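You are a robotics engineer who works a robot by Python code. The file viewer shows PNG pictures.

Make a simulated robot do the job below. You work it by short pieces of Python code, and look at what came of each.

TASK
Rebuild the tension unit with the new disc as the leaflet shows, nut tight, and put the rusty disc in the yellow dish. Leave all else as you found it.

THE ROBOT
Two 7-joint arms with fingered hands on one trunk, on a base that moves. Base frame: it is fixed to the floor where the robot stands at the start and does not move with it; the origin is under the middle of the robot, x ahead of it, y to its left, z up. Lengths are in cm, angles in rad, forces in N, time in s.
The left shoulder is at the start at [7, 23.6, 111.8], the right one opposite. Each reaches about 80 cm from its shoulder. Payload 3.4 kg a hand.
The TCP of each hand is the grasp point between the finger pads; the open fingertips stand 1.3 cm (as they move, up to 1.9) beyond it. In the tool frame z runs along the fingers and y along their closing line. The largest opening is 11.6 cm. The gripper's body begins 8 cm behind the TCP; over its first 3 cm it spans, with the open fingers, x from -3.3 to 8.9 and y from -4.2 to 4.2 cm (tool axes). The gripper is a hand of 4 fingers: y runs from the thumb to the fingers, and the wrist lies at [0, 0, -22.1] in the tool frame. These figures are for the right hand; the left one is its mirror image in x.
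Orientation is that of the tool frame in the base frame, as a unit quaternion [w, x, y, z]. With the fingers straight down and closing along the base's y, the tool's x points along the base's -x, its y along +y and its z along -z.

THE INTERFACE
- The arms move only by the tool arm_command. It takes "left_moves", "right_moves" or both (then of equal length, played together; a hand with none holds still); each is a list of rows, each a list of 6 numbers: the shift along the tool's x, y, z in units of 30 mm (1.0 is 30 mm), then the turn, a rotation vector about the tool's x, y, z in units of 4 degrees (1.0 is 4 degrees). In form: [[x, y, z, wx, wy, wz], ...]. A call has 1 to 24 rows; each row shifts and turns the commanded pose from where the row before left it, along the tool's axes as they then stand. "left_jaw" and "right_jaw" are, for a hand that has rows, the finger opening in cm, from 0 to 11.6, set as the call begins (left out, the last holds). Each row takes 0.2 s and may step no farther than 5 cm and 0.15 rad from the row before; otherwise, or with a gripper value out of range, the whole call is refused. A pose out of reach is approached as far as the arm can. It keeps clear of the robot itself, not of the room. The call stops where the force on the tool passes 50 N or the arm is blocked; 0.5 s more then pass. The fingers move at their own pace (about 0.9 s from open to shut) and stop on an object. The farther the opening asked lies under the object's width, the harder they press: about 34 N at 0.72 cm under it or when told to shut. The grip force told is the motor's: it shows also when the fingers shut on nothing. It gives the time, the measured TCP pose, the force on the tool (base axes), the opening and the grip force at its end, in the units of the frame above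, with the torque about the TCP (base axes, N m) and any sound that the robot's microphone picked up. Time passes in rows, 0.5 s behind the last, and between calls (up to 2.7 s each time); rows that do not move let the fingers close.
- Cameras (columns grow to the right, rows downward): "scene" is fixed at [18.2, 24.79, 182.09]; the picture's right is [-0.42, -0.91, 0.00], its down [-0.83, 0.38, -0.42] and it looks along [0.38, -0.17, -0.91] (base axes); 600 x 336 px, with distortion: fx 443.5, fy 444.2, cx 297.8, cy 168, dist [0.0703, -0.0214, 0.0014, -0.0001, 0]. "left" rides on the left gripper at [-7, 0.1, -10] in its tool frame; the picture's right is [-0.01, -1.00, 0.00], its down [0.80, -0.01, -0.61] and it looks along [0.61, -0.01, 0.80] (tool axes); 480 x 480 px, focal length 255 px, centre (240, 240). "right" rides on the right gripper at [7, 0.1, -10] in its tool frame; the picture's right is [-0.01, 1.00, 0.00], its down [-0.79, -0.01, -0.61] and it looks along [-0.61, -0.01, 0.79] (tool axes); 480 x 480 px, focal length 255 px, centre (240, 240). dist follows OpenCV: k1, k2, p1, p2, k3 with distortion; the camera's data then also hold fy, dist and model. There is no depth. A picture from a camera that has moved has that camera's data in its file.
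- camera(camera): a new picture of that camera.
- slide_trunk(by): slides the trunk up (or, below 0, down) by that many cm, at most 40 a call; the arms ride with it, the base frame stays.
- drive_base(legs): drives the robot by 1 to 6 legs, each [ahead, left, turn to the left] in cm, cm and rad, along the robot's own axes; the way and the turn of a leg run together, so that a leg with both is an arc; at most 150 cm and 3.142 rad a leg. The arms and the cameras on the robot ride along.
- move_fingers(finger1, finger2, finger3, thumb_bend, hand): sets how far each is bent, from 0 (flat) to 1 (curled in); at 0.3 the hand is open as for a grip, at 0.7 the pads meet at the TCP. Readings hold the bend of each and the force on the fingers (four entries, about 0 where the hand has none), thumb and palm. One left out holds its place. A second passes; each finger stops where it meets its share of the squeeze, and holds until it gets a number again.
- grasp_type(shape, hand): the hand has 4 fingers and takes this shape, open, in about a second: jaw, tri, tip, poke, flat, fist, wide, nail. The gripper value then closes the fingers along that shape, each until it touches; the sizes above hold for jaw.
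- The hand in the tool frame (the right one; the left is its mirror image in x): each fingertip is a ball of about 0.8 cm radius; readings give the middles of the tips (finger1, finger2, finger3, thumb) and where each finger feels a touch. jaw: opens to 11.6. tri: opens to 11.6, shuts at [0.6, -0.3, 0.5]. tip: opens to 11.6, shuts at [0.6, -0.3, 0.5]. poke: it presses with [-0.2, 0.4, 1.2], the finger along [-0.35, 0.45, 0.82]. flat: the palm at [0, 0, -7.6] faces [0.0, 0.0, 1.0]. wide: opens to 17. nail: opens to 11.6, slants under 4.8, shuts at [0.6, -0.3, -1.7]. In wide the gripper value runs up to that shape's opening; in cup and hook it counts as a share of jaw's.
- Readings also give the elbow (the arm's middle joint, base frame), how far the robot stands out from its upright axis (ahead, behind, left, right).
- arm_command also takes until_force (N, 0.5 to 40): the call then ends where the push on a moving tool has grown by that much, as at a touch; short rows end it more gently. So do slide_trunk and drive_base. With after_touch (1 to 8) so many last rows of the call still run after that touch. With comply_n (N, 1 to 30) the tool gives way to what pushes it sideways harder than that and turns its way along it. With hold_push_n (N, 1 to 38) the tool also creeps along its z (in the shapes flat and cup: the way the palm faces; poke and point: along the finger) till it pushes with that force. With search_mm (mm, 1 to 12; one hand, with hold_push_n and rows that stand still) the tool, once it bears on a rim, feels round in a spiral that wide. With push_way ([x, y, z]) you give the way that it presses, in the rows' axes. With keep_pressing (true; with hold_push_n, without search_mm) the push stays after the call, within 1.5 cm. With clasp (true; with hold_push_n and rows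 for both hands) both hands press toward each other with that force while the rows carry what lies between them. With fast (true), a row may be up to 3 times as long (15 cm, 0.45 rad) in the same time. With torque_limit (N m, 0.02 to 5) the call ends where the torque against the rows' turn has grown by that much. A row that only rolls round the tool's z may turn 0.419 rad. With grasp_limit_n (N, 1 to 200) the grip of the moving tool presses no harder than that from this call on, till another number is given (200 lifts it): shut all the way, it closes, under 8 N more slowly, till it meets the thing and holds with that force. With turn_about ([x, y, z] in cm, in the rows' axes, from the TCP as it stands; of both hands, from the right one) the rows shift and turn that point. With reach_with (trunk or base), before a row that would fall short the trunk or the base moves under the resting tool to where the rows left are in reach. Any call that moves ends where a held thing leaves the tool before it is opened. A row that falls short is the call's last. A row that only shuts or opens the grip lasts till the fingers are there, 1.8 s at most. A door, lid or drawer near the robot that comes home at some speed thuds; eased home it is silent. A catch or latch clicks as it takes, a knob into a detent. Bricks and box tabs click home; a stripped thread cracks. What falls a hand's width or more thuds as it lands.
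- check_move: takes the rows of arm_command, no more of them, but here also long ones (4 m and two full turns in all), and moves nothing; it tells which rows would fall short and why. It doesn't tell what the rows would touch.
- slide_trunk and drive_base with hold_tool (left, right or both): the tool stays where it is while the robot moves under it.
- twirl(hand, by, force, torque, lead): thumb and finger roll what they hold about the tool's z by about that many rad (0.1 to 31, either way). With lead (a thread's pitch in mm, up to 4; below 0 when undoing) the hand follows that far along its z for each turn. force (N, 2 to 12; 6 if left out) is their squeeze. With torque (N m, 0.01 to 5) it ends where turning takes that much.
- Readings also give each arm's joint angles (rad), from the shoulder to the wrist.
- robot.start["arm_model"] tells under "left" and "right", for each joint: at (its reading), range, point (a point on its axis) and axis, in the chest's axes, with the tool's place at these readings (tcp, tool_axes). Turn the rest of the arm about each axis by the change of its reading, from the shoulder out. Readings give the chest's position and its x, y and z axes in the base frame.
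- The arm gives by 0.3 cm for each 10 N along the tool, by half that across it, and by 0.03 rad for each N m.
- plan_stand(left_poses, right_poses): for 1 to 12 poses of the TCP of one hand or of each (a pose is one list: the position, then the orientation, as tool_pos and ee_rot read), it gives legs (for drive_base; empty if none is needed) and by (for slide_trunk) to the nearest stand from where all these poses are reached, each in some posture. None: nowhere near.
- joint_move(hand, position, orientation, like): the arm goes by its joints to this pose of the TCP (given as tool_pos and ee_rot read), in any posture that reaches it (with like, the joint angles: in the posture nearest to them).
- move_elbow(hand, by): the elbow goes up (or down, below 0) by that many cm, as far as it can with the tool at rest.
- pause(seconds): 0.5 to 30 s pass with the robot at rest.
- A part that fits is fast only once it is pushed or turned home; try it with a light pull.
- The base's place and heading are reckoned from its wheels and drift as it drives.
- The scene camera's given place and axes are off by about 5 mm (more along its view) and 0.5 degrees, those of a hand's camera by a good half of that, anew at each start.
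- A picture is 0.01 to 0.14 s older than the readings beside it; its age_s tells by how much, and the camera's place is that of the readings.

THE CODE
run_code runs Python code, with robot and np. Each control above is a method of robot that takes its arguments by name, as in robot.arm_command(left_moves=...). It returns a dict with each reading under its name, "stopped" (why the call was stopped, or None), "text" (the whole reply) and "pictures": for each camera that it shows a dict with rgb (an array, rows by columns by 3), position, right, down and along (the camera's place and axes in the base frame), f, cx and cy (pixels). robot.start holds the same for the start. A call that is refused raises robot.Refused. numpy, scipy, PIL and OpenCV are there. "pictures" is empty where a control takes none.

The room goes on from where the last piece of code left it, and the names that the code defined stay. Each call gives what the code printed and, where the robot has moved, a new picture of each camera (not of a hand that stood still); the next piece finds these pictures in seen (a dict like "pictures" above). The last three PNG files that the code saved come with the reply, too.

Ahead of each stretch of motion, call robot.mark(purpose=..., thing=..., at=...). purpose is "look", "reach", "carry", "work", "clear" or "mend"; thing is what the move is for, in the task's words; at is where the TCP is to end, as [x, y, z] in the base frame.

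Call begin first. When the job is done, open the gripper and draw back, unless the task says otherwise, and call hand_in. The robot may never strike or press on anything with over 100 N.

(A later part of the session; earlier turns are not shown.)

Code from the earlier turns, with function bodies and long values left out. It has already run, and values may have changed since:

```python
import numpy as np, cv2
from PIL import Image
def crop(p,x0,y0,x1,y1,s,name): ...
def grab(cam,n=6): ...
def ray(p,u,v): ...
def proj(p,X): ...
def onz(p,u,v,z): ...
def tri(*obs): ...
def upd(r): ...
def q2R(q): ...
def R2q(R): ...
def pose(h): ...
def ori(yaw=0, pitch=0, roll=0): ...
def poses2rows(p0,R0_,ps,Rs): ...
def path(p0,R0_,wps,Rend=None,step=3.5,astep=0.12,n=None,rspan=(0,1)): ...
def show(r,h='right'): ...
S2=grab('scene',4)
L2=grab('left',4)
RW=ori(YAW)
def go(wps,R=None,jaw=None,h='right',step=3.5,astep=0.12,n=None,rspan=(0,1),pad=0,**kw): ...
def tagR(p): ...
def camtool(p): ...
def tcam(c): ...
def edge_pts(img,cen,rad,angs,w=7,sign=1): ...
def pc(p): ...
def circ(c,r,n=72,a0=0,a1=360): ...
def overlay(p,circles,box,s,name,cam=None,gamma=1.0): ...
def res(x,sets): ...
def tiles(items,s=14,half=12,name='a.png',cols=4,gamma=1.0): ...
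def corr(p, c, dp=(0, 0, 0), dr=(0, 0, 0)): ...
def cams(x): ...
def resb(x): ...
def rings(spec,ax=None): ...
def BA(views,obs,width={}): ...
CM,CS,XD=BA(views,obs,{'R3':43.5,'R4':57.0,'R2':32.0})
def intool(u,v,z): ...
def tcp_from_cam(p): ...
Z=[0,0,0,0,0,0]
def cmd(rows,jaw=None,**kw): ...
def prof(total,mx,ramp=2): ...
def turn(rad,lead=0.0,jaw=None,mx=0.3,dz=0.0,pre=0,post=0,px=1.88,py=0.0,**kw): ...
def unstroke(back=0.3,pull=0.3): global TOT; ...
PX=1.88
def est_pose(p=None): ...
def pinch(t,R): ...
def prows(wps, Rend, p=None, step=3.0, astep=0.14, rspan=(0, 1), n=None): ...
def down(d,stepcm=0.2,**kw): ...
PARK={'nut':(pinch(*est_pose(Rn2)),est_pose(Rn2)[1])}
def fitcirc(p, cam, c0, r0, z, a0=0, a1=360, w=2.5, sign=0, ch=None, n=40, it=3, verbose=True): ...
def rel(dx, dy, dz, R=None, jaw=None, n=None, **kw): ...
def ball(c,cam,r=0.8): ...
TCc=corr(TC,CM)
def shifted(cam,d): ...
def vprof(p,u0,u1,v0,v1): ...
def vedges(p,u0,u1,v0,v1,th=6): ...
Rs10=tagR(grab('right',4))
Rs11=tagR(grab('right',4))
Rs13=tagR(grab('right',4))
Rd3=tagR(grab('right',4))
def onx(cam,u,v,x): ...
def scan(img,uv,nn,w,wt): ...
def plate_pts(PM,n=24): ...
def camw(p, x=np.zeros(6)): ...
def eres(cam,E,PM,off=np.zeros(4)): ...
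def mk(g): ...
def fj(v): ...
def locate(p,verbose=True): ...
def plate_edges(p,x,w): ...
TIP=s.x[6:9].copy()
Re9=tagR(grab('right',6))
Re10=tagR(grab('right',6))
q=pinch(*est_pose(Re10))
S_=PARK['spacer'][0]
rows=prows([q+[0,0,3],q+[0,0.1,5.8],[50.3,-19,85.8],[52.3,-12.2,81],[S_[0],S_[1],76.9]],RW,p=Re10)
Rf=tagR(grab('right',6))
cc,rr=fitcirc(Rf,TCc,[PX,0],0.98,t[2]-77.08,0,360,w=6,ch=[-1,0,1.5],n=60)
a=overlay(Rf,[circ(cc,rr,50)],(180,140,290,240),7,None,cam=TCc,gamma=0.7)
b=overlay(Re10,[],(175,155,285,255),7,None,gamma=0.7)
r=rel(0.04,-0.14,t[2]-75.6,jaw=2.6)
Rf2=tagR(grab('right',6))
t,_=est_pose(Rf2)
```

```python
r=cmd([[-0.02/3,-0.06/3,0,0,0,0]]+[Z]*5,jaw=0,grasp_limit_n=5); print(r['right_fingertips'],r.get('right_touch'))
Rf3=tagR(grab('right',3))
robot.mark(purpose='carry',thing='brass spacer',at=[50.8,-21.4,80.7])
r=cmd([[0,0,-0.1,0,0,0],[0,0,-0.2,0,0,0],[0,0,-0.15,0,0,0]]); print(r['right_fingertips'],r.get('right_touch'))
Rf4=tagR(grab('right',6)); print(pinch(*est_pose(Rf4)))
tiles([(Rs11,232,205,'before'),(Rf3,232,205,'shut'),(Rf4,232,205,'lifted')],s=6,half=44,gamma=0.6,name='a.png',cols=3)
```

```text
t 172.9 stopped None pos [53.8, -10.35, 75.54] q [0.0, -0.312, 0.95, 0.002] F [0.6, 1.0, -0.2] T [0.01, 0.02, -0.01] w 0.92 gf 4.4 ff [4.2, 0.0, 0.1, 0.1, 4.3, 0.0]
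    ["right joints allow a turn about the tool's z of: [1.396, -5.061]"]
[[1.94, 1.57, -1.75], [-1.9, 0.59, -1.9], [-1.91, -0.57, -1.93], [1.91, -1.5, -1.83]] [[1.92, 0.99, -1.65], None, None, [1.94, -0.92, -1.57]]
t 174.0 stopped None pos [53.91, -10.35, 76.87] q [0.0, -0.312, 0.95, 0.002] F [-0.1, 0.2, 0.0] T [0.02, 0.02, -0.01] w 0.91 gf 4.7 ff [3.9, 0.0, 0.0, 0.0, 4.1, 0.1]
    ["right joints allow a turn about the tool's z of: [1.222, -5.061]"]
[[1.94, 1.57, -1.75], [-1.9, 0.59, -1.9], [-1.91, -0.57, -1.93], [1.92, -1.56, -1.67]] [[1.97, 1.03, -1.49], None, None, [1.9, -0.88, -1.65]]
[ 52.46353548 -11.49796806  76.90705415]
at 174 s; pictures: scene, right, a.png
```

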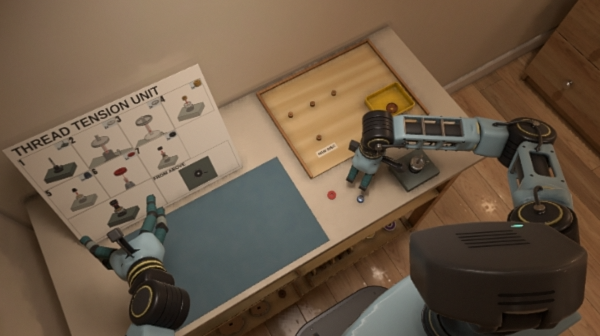

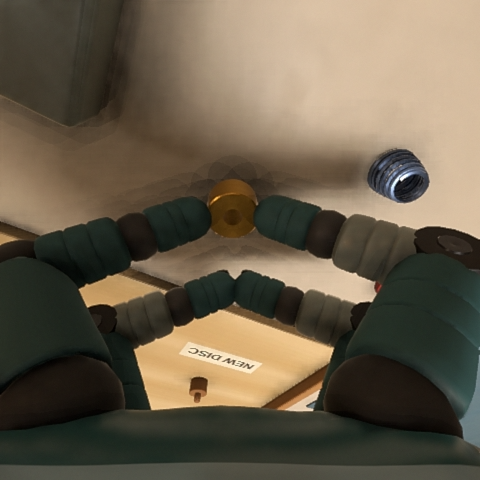

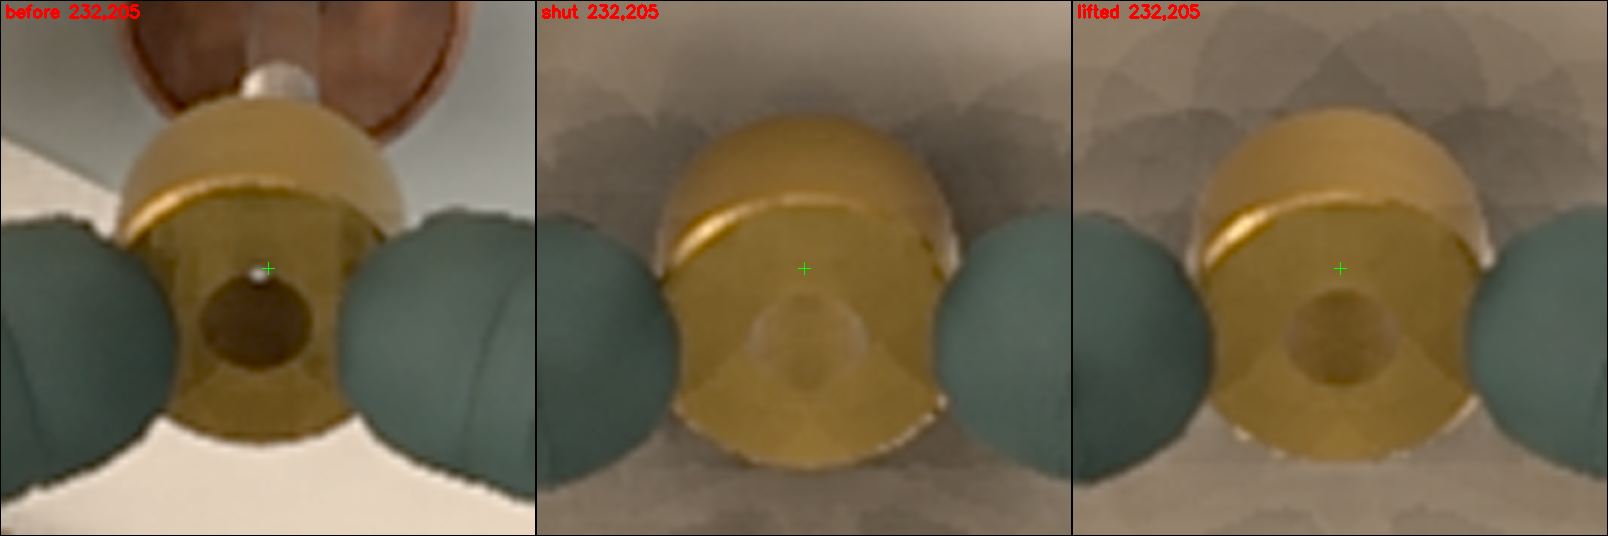

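```python
r=upd(robot.pause(seconds=2.0)); show(r); print(r['right_fingertips'],r.get('right_touch'))
Rf5=tagR(grab('right',6))
for p in(Rf3,Rf4,Rf5): print(vedges(p,230,235,172,245,7))
tiles([(Rf4,232,205,'lifted'),(Rf5,232,205,'later')],s=8,half=44,gamma=0.6,name='a.png',cols=2)
```

```text
t 176.0 stopped None pos [53.9, -10.34, 76.87] q [0.0, -0.312, 0.95, 0.002] F [0.0, 0.5, 0.2] T [-0.04, 0.04, -0.02] w 0.91 gf 5.2 ff [4.3, 0.1, 0.0, 0.1, 4.5, 0.1]
[[1.89, 1.55, -1.71], [-1.9, 0.59, -1.9], [-1.91, -0.57, -1.93], [1.92, -1.56, -1.67]] [[1.92, 0.98, -1.6], None, None, [1.89, -0.92, -1.6]]
[(173.4, -13), (178.75, -13), (192.55, 59), (194.45, -80), (209.45, -26), (225.4, 18), (227.5, 13), (238.4, -64)]
[(178.5, 62), (192.3, 77), (193.8, -116), (195.7, 24), (207.1, 13), (208.65, -52), (224.55, 53), (237.45, 53), (238.95, -15)]
[(178.5, 60), (193.75, -115), (195.7, 22), (207.05, 12), (208.65, -52), (224.55, 53), (237.5, 51), (239.1, -13)]
at 176 s; pictures: scene, a.png
```

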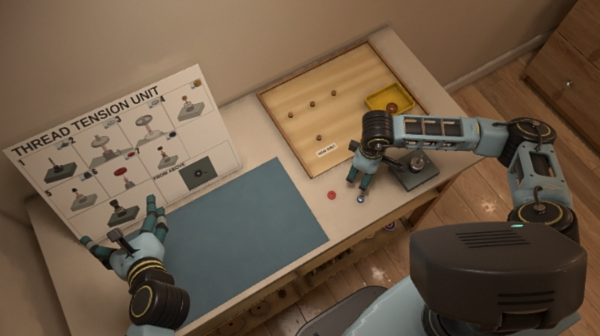

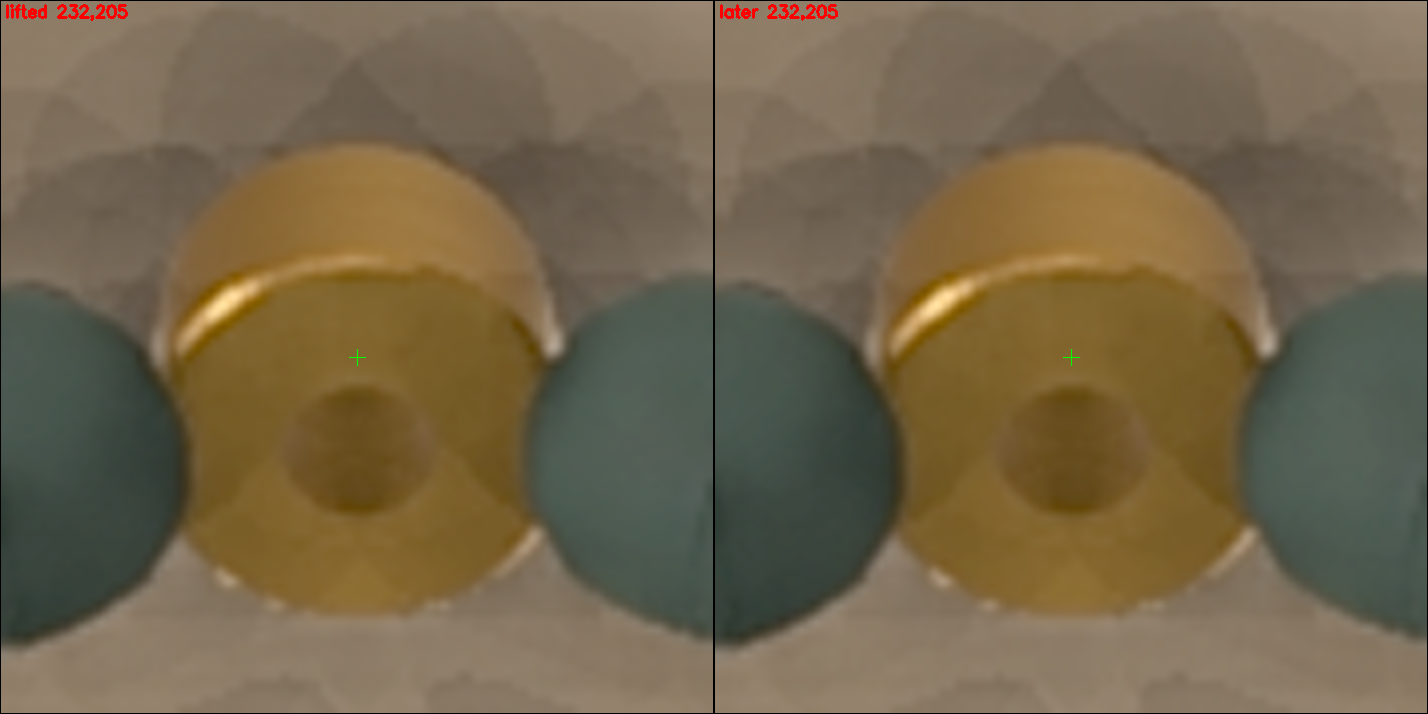

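```python
T0,ax0,*_=locate(Rs10); print('post at spacer level',T0+ax0*(-1.38-T0[2]))
for z in(-1.5,-1.38,-1.25): print(z,intool(230.2,214.4,z),intool(232.2,216.7,z-0.2))
q=pinch(*est_pose(Rf5))
rows=prows([q+[-0.1,-0.3,2.5],[51.3,-15,85.5],[49.6,-21.6,87.0],[TIP[0],TIP[1],86.2],[TIP[0],TIP[1],85.55]],RW,p=Rf5,step=2.2)
r=cmd(rows); print(r['right_fingertips'],r.get('right_touch'))
Rf6=tagR(grab('right',8)); T,ax,cam,t,R=locate(Rf6); print(vedges(Rf6,230,235,172,245,7))
HOLE=intool(232.2,216.7,-1.58)+[0,0,1.05]; print('off',(T-HOLE).round(3))
overlay(Rf6,[circ(T,0.19,20),circ(HOLE,0.98,40),circ(HOLE-[0,0,1.05],0.35,24)],(180,130,290,255),8,'a.png',cam=TCc,gamma=0.8);
```

```text
edges [36, 7, 32, 19] corr [ 0.027  0.115  0.013  0.    -0.     0.   ] tcp [ 50.79 -21.41  81.68] tip in tool [ 1.89  -0.033 -3.807] axis [-0.0035  0.0065  1.    ]
post at spacer level [ 1.88154289 -0.01763516 -1.38006616]
-1.5 [ 1.84880946 -0.0589926  -1.5       ] [ 1.87482496  0.01974949 -1.7       ]
-1.38 [ 1.7749631  -0.06522718 -1.38      ] [ 1.79947748  0.01457201 -1.58      ]
-1.25 [ 1.69496287 -0.07198131 -1.25      ] [ 1.71785105  0.00896306 -1.45      ]
t 178.7 stopped stopped in row 12 (right hand): the held thing left the tool; the commanded pose is now the measured one pos [51.57, -19.02, 86.85] q [0.001, -0.312, 0.95, 0.003] F [0.6, 0.4, -0.7] T [-0.04, 0.02, -0.01] w 0.0 gf 0.1 ff [0.0, 0.1, 0.0, 0.0, 0.0, 0.1]
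    ["right joints allow a turn about the tool's z of: [1.047, -4.887]", 'stopped in row 12 (right hand): the held thing left the tool; the commanded pose is now the measured one']
[[1.92, 0.96, -1.8], [-1.95, 0.61, -1.67], [-1.98, -0.73, -1.66], [1.93, -0.79, -1.8]] None
edges [25, 6, 30, 32] corr [-0.079 -0.001 -0.073  0.     0.    -0.   ] tcp [ 51.6  -19.08  86.85] tip in tool [ 3.914 -1.408  1.348] axis [ 0.0029 -0.0035  1.    ]
[(179.4, -21), (181.95, 88), (200.35, 20), (203.6, -170), (207.4, -15), (227.55, 22), (229.7, 17), (232.4, 134), (234.25, 79), (236.85, -13), (241.6, -15), (243.6, -19)]
off [ 2.114 -1.423  1.878]
at 181 s; pictures: scene, right, a.png
```

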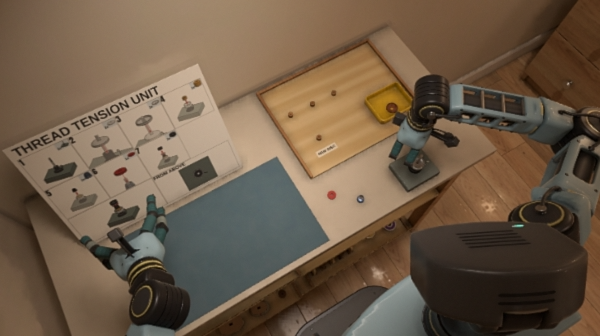

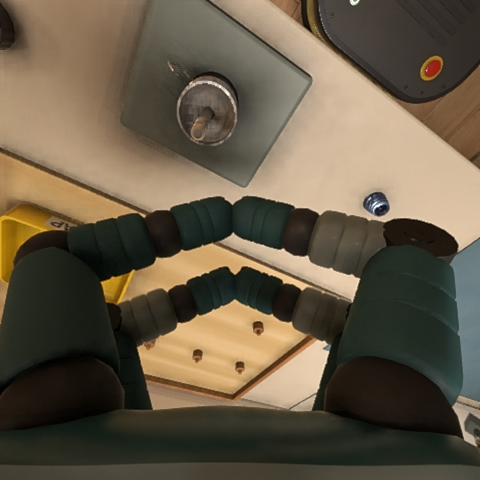

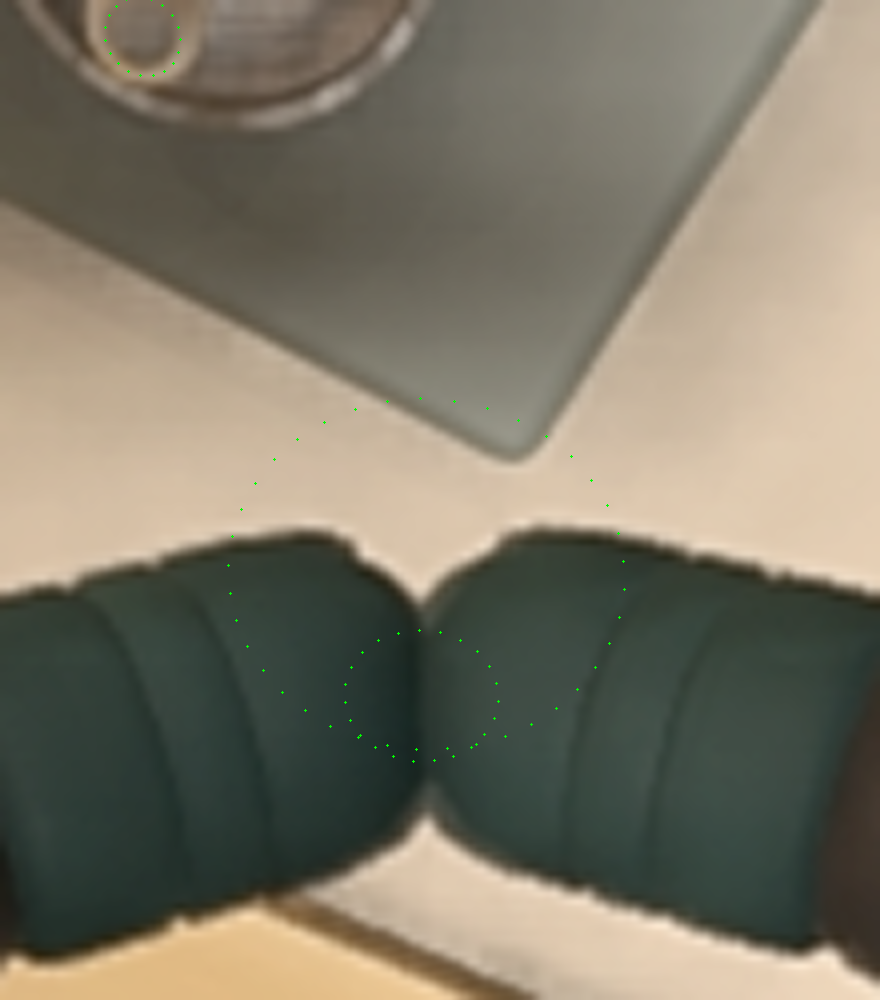

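```python
print(r['text'][-600:])
S5=grab('scene',10); L5=grab('left',3); R20=tagR(grab('right',6))
crop(S5,240,20,520,260,5,'a.png')
crop(S5,150,150,480,336,4.5,'b.png')
crop(R20,0,0,480,480,2.5,'c.png')
```

```text
-1.8], [-1.95, 0.61, -1.67], [-1.98, -0.73, -1.66], [1.93, -0.79, -1.8]]
right_joint angles: [0.887, 1.197, -0.904, 2.199, -1.747, 1.716, 1.946]
right_elbow: [33.02, -43.07, 105.07]
right joints allow a turn about the tool's z of: [1.047, -4.887]
trunk travel left (down, up): [-62.0, 32.0]
robot x, y, heading: [11.01, 3.05, 0.105]
stands out: [51.3, 26.3, 57.4, 55.4]
chest position: [11.0, 3.08, 111.26]
chest axes: [[0.9949, 0.101, -0.0021], [-0.101, 0.9949, -0.0005], [0.002, 0.0007, 1.0]]
stopped in row 12 (right hand): the held thing left the tool; the commanded pose is now the measured one
at 190 s; pictures: a.png, b.png, c.png
```

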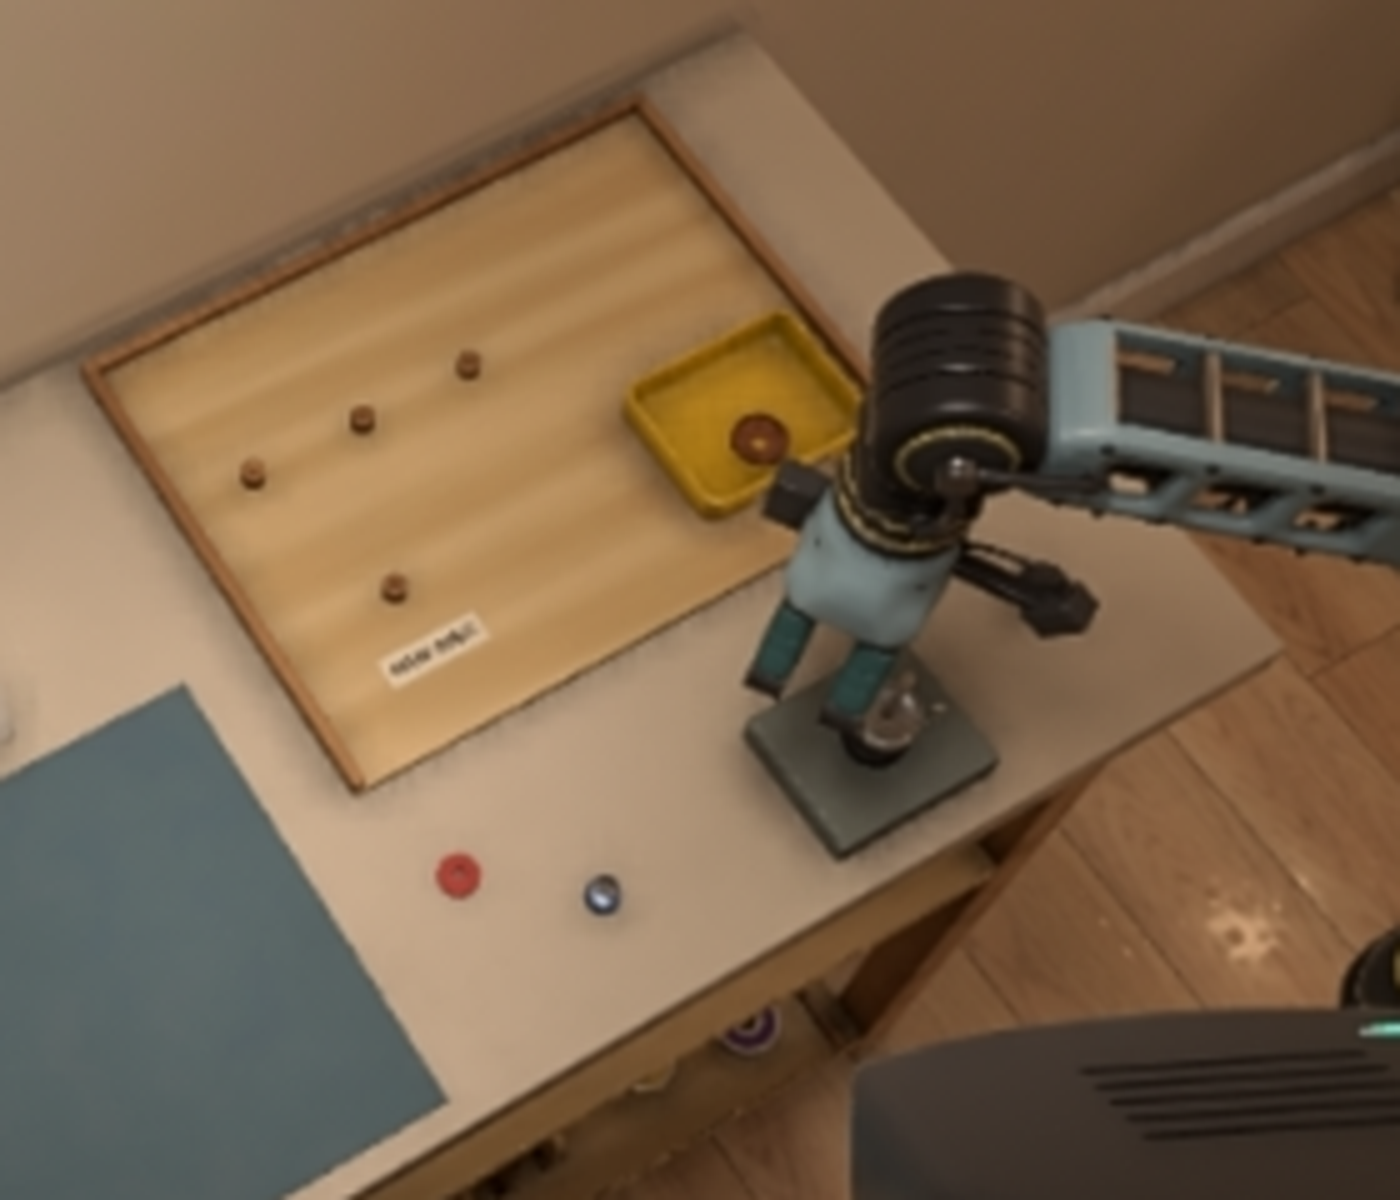

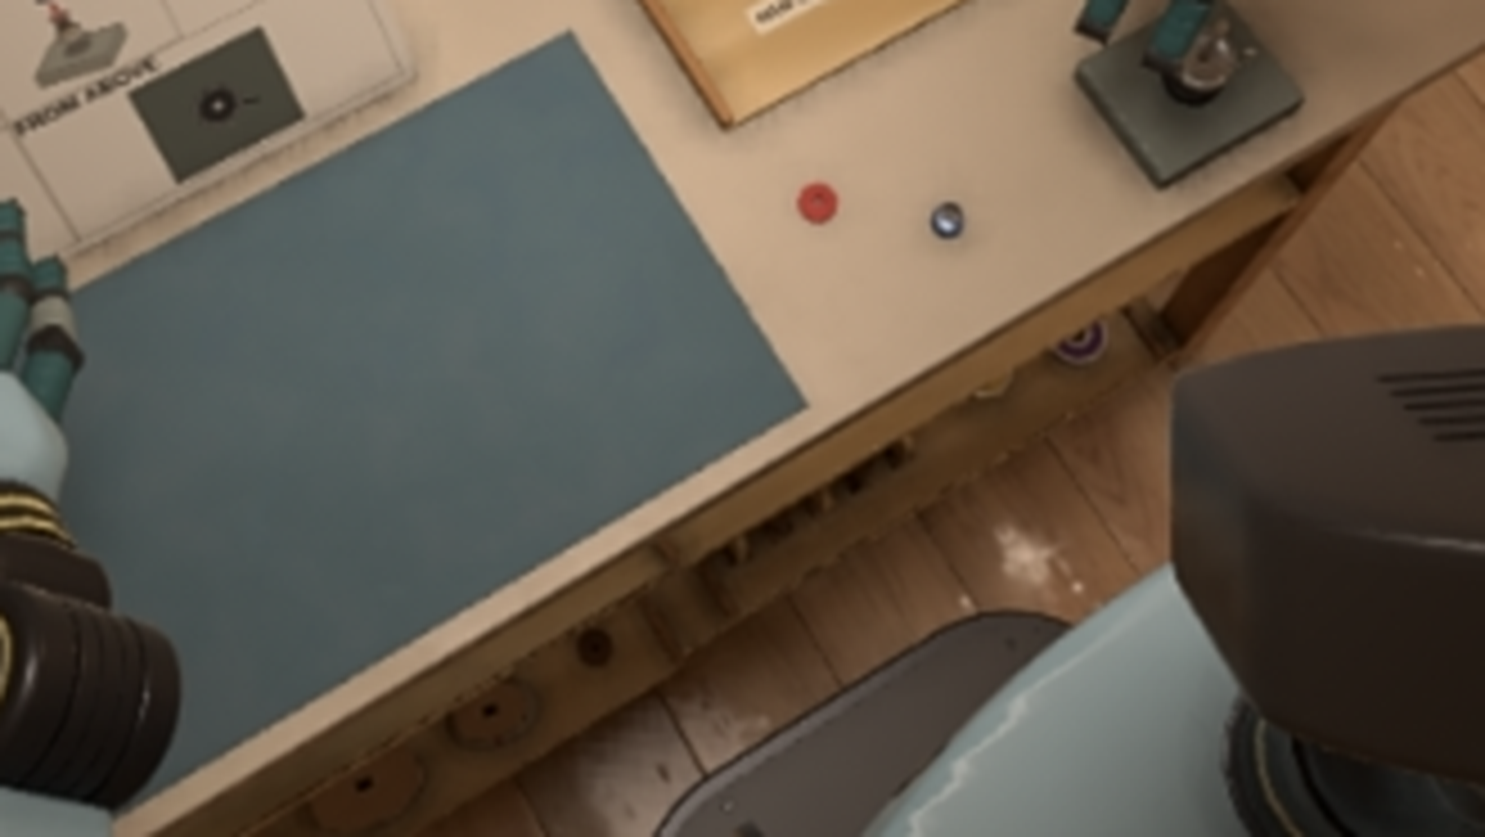

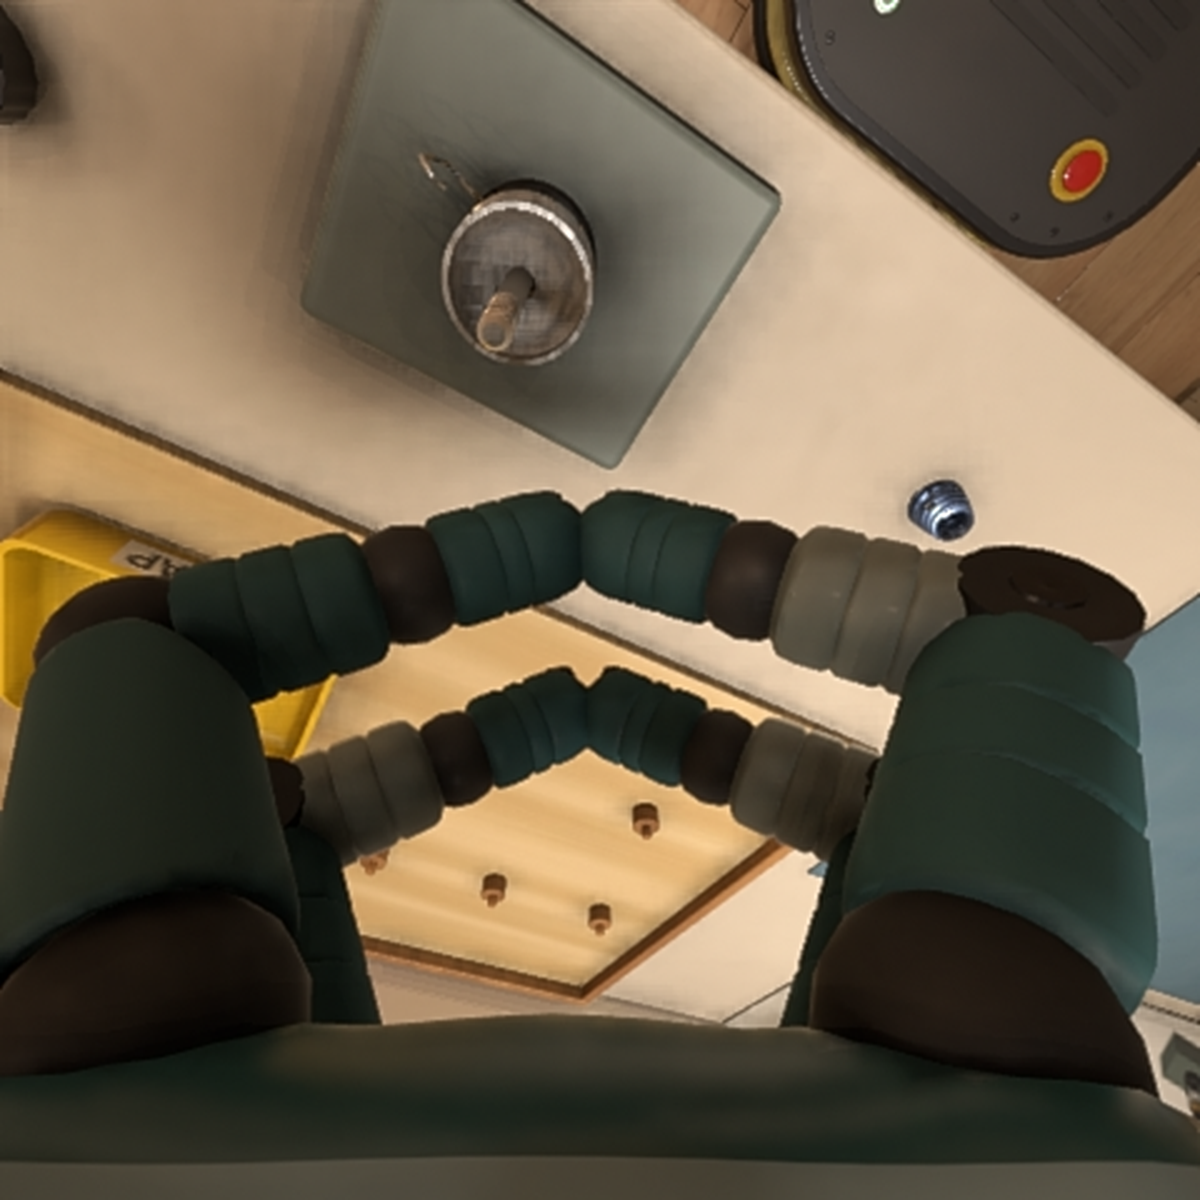

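```python
print(r['pictures'].keys(), [l for l in r['text'].split('\n') if 'sound' in l.lower() or 'thud' in l.lower() or 'heard' in l.lower()])
A=r['pictures']['scene']; B=r['pictures'].get('right')
crop(A,240,20,520,260,5,'a.png')
if B: crop(B,0,0,480,480,2.5,'b.png')
def diff(a,b,k=5):
    d=np.abs(cv2.GaussianBlur(a['rgb'].astype(float),(0,0),0.8)-cv2.GaussianBlur(b['rgb'].astype(float),(0,0),0.8)); return np.clip(d*k,0,255).astype(np.uint8)
Image.fromarray(np.vstack([cv2.resize(diff(S5,A),None,fx=2.2,fy=2.2),cv2.resize(diff(S5,S2),None,fx=2.2,fy=2.2)])).save('c.png')
print(robot.camera(camera='scene').get('clock'))
```

```text
dict_keys([]) []
Traceback (most recent call last):
  File "code85", line 3, in <module>
    A=r['pictures']['scene']; B=r['pictures'].get('right')
      ~~~~~~~~~~~~~^^^^^^^^^
KeyError: 'scene'
at 190 s; pictures: none, as the robot has not moved
```

```python
print(seen.keys())
def diff(a,b,k=5):
    d=np.abs(cv2.GaussianBlur(a['rgb'].astype(float),(0,0),0.8)-cv2.GaussianBlur(b['rgb'].astype(float),(0,0),0.8)); return np.clip(d*k,0,255).astype(np.uint8)
A=seen['scene']
Image.fromarray(np.vstack([cv2.resize(diff(S5,A),None,fx=2.2,fy=2.2),cv2.resize(diff(S5,S2),None,fx=2.2,fy=2.2)])).save('c.png')
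Image.fromarray(np.hstack([cv2.resize(diff(R20,Rf6),None,fx=1.8,fy=1.8),cv2.resize(diff(L5,L2),None,fx=1.8,fy=1.8)])).save('b.png')
rr_=robot.camera(camera='scene'); print(rr_['text'][:300])
crop(Rf6,0,0,480,480,2.5,'a.png')
```

```text
dict_keys(['scene', 'right', 'left'])
taken
at 190 s; pictures: c.png, b.png, a.png
```

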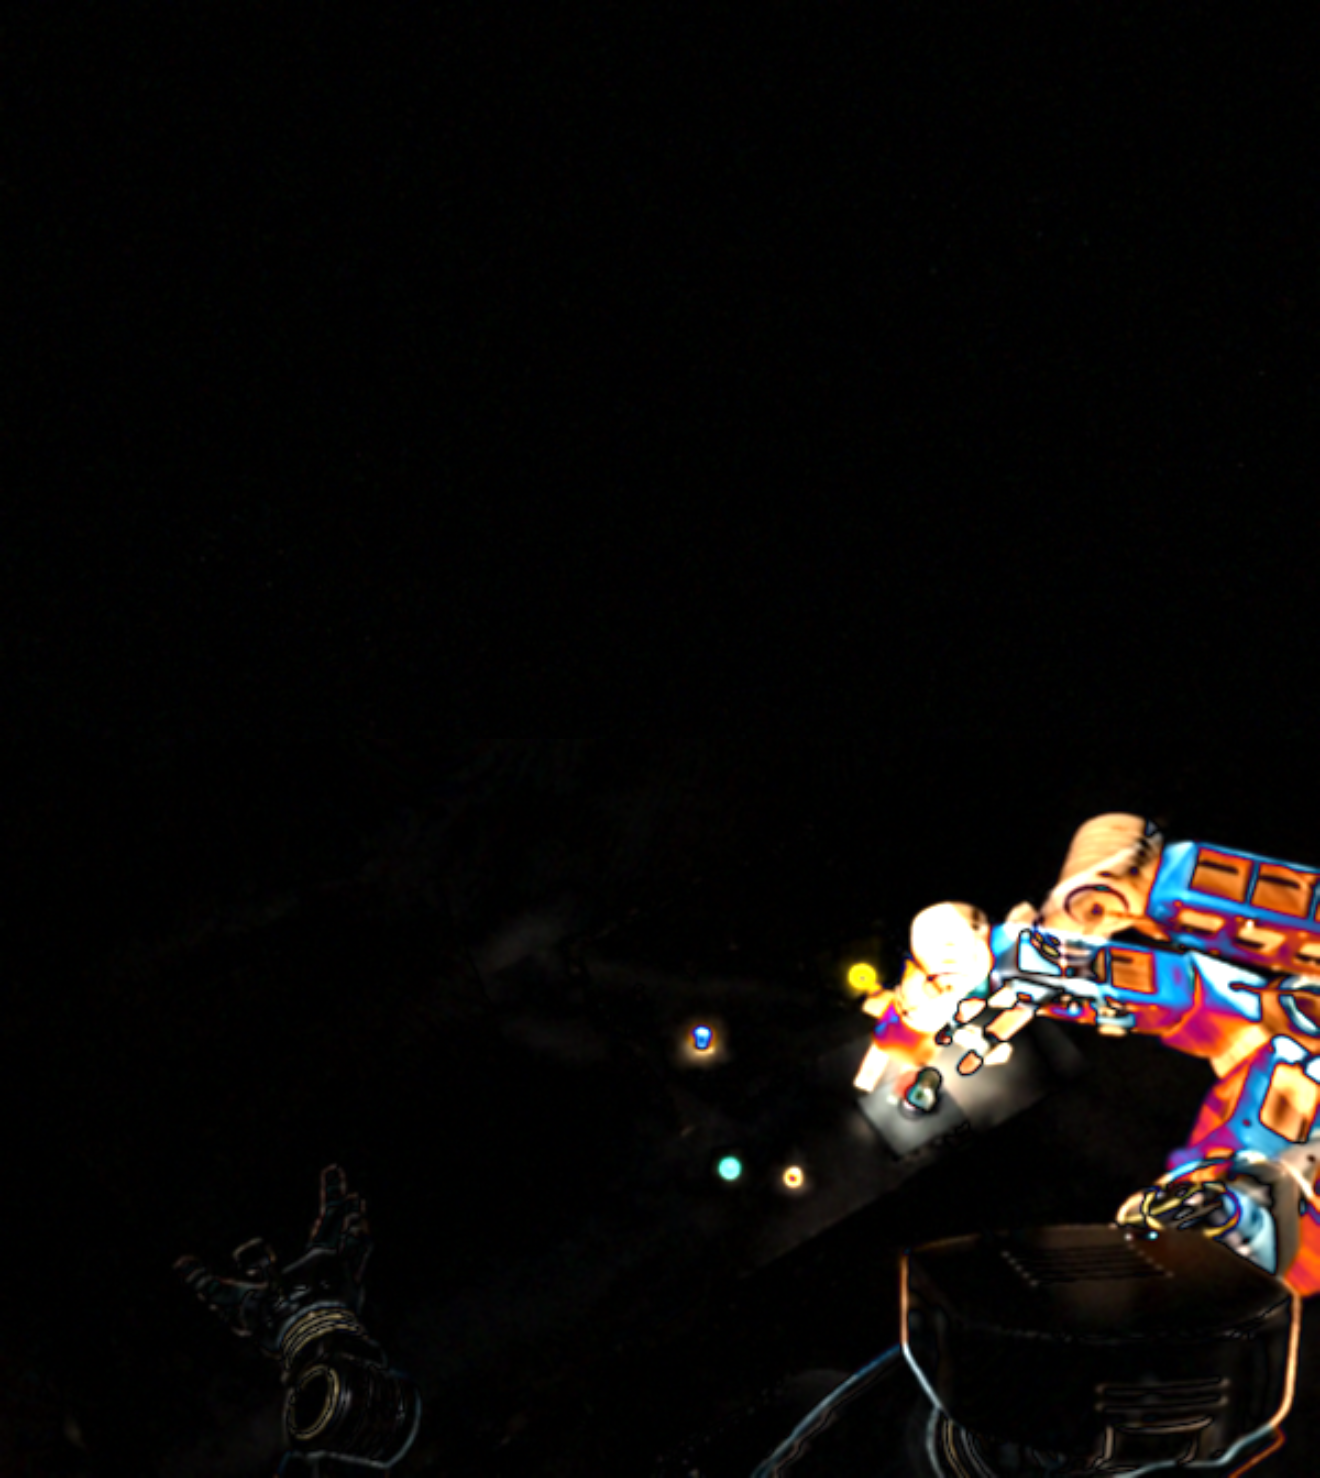

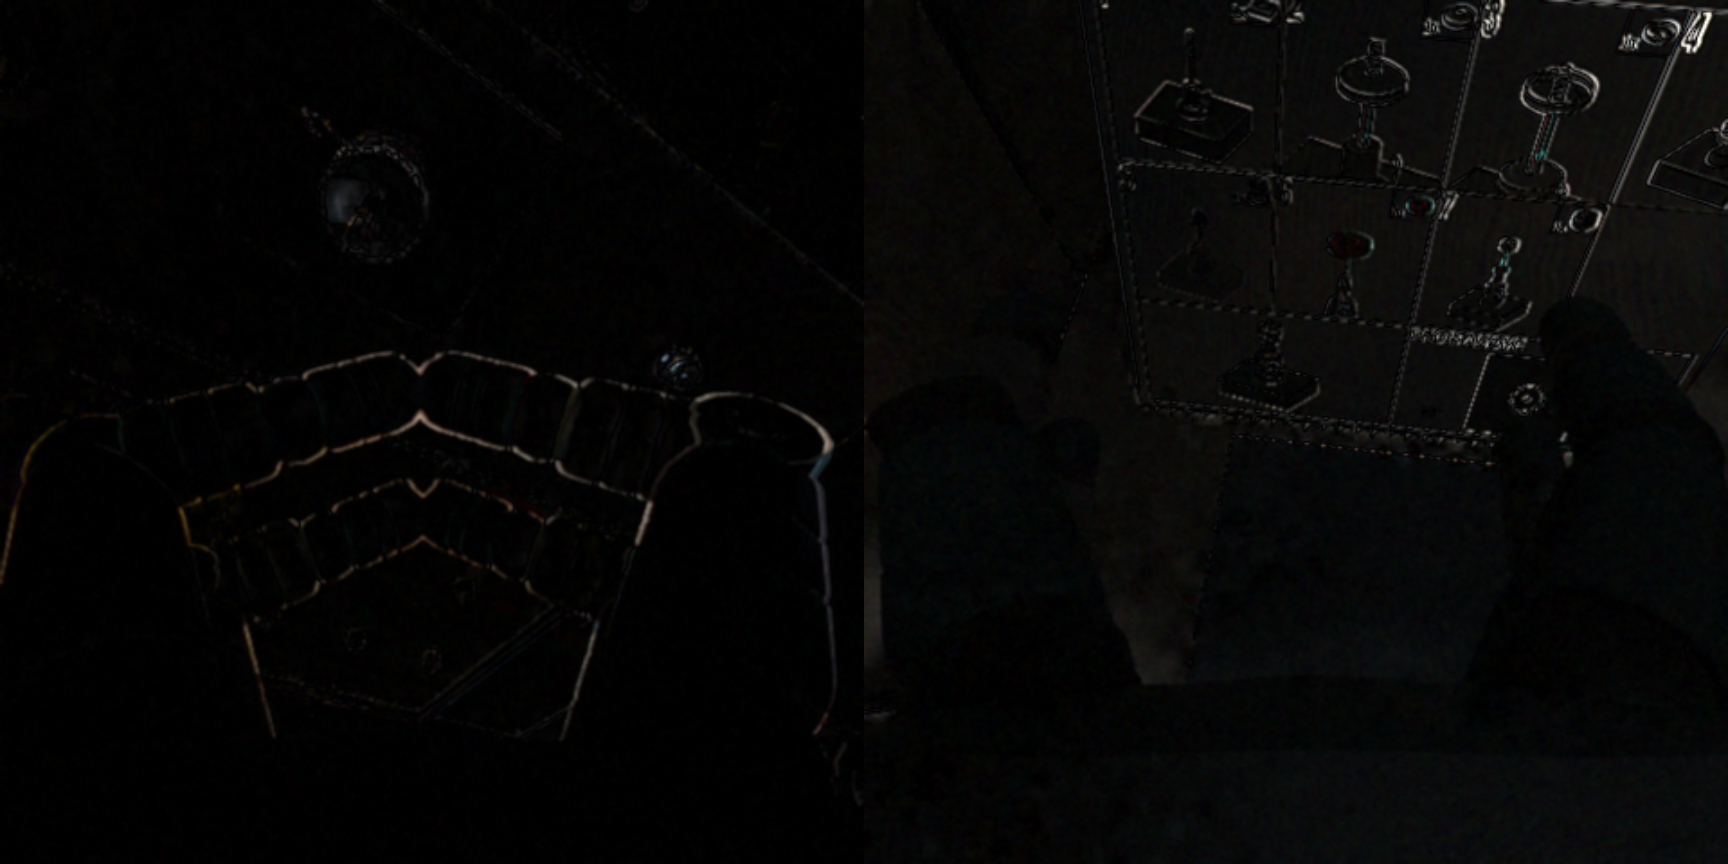

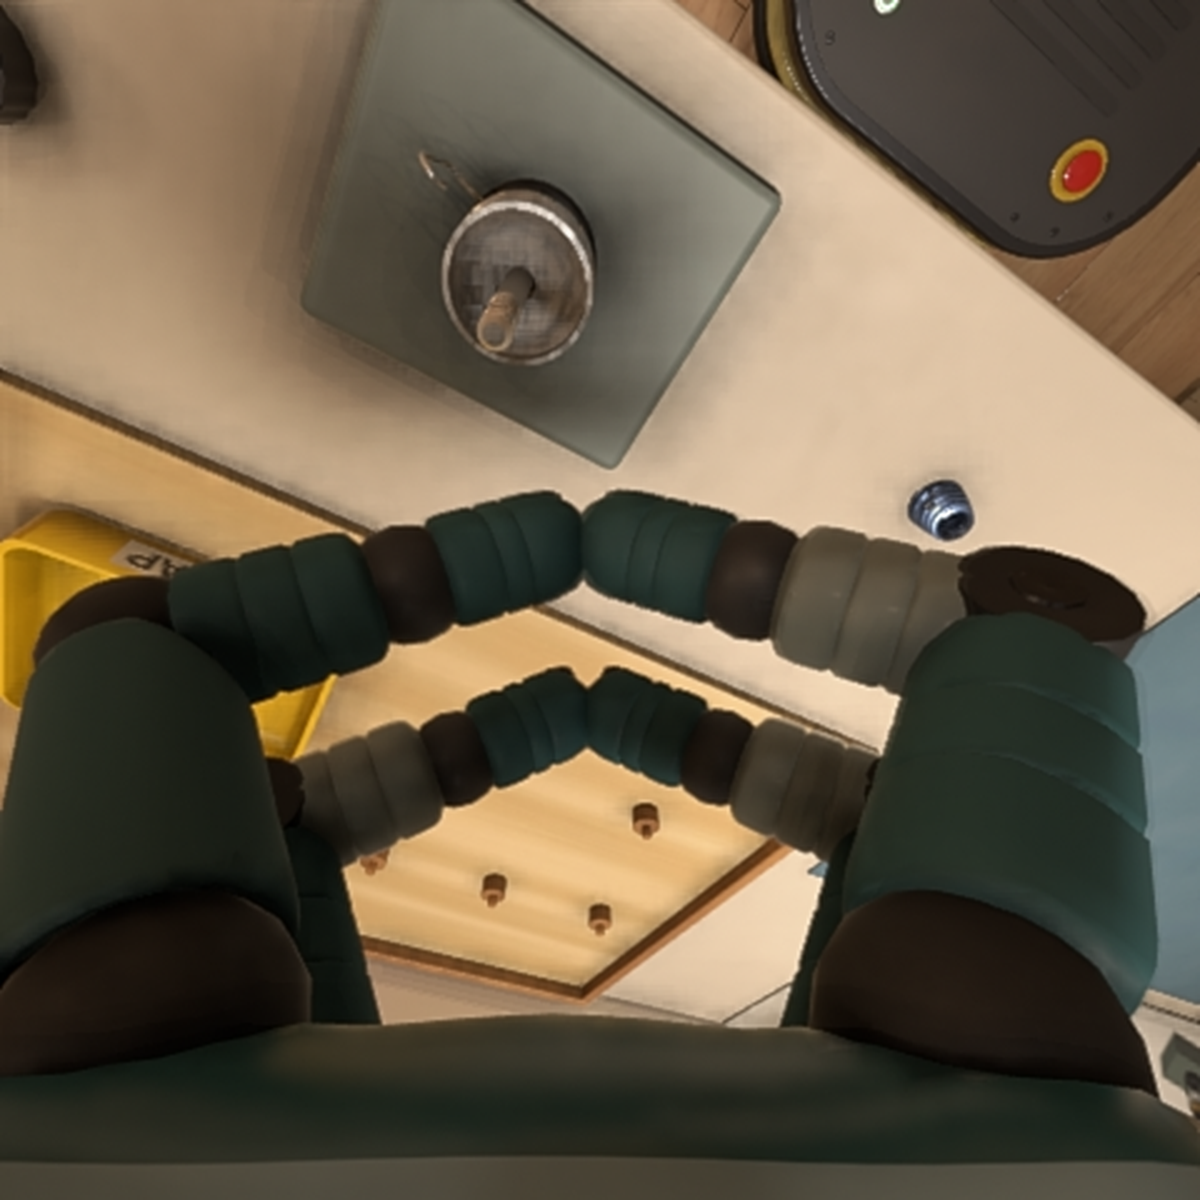

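```python
def ortho(p,cam,z,x0=38,x1=96,y0=-50,y1=20,s=14):
    ys=np.arange(y1,y0,-1/s); xs=np.arange(x1,x0,-1/s); Y,X=np.meshgrid(ys,xs)
    Pw=np.stack([X.ravel(),Y.ravel(),np.full(X.size,z)],1); uv=proj(cam,Pw); uv[(Pw-cam['position'])@cam['along']<1]=-10
    im=cv2.remap(p['rgb'],uv[:,0].reshape(X.shape).astype(np.float32),uv[:,1].reshape(X.shape).astype(np.float32),cv2.INTER_CUBIC)
    for x in range(int(np.ceil(x0/10))*10,int(x1),10):
        for y in range(int(np.ceil(y0/10))*10,int(y1),10):
            c=(int((y1-y)*s),int((x1-x)*s)); cv2.drawMarker(im,c,(0,255,0),cv2.MARKER_CROSS,8,1); cv2.putText(im,f'{x},{y}',(c[0]+3,c[1]-3),0,0.35,(0,255,0),1)
    return im
a=ortho(S5,CS['S'],76.6,s=12); b=ortho(R20,camw(R20)[0],76.6,s=12)
Image.fromarray(np.hstack([a,b])).save('a.png')
r=upd(robot.pause(seconds=0.5)); print([l for l in r['text'].split('\n') if not l.startswith(('left_','right_'))])
```

```text
['clock: 190.1', 'trunk travel left (down, up): [-62.0, 32.0]', 'robot x, y, heading: [11.01, 3.05, 0.105]', 'stands out: [51.2, 26.3, 57.3, 55.4]', 'chest position: [10.95, 3.04, 111.26]', 'chest axes: [[0.9949, 0.1009, -0.0016], [-0.1009, 0.9949, -0.0002], [0.0015, 0.0004, 1.0]]']
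at 190 s; pictures: scene, a.png
```

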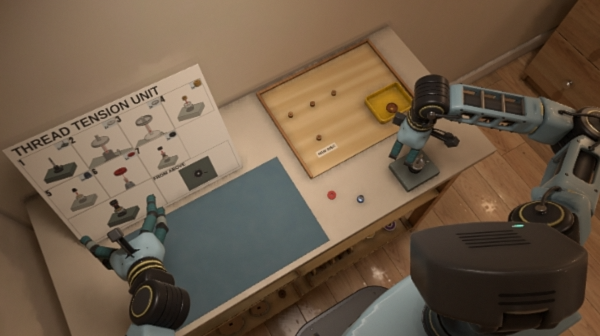

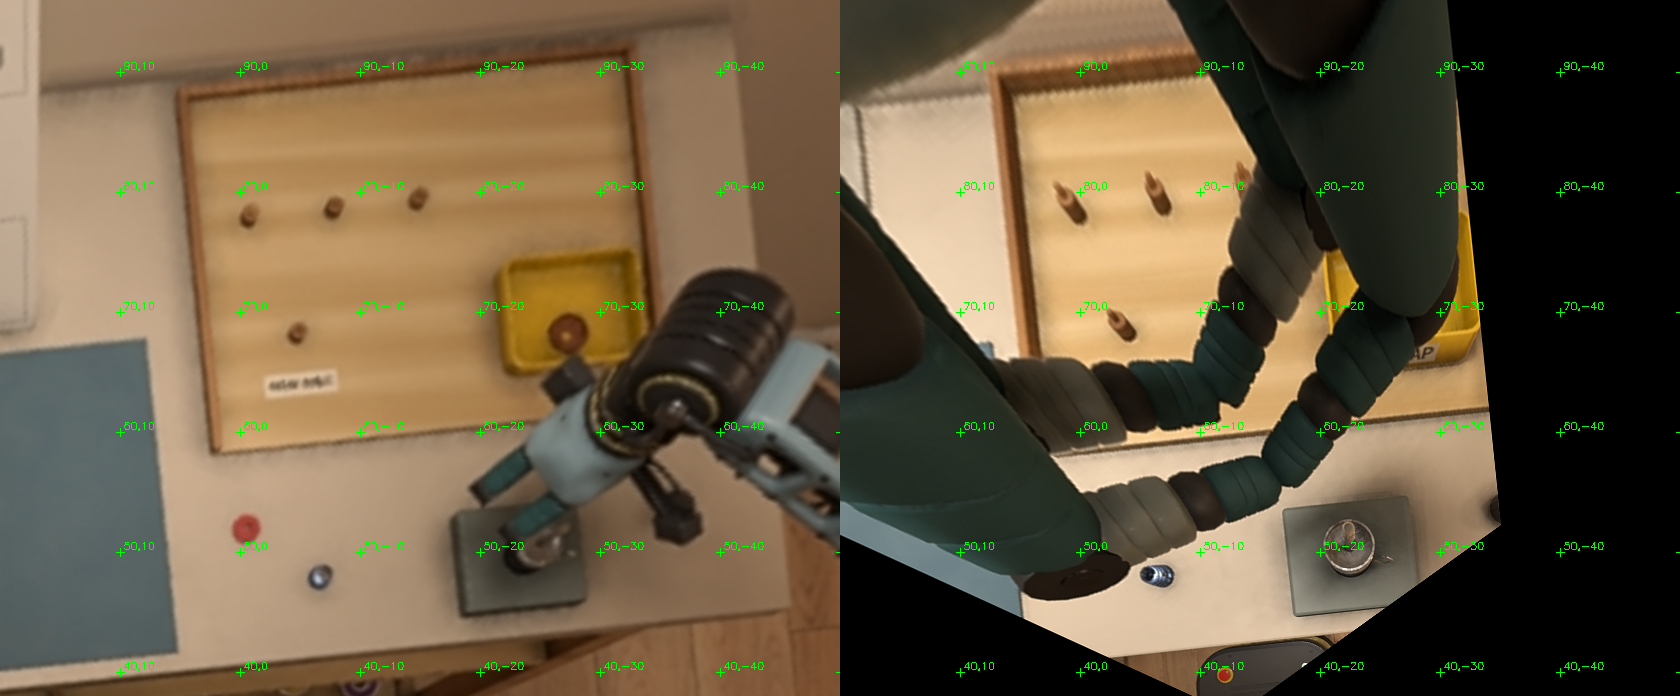

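```python
robot.mark(purpose='mend',thing='brass spacer',at=[50,-30,97])
r=go([[51,-22,92],[50,-30,97]],R=ori(6),jaw=7.0)
R21=tagR(grab('right',4)); S6=grab('scene',4)
crop(R21,0,0,480,400,3,'a.png')
crop(S6,360,40,600,260,5.5,'b.png')
```

```text
t 192.0 stopped None pos [49.88, -30.08, 96.95] q [0.002, -0.053, 0.999, 0.003] F [1.0, -0.1, 0.7] T [-0.01, 0.01, 0.01] w 7.0 gf 0.0 ff [0.0, 0.0, 0.1, 0.0, 0.1, 0.0]
at 192 s; pictures: scene, right, a.png, b.png
```

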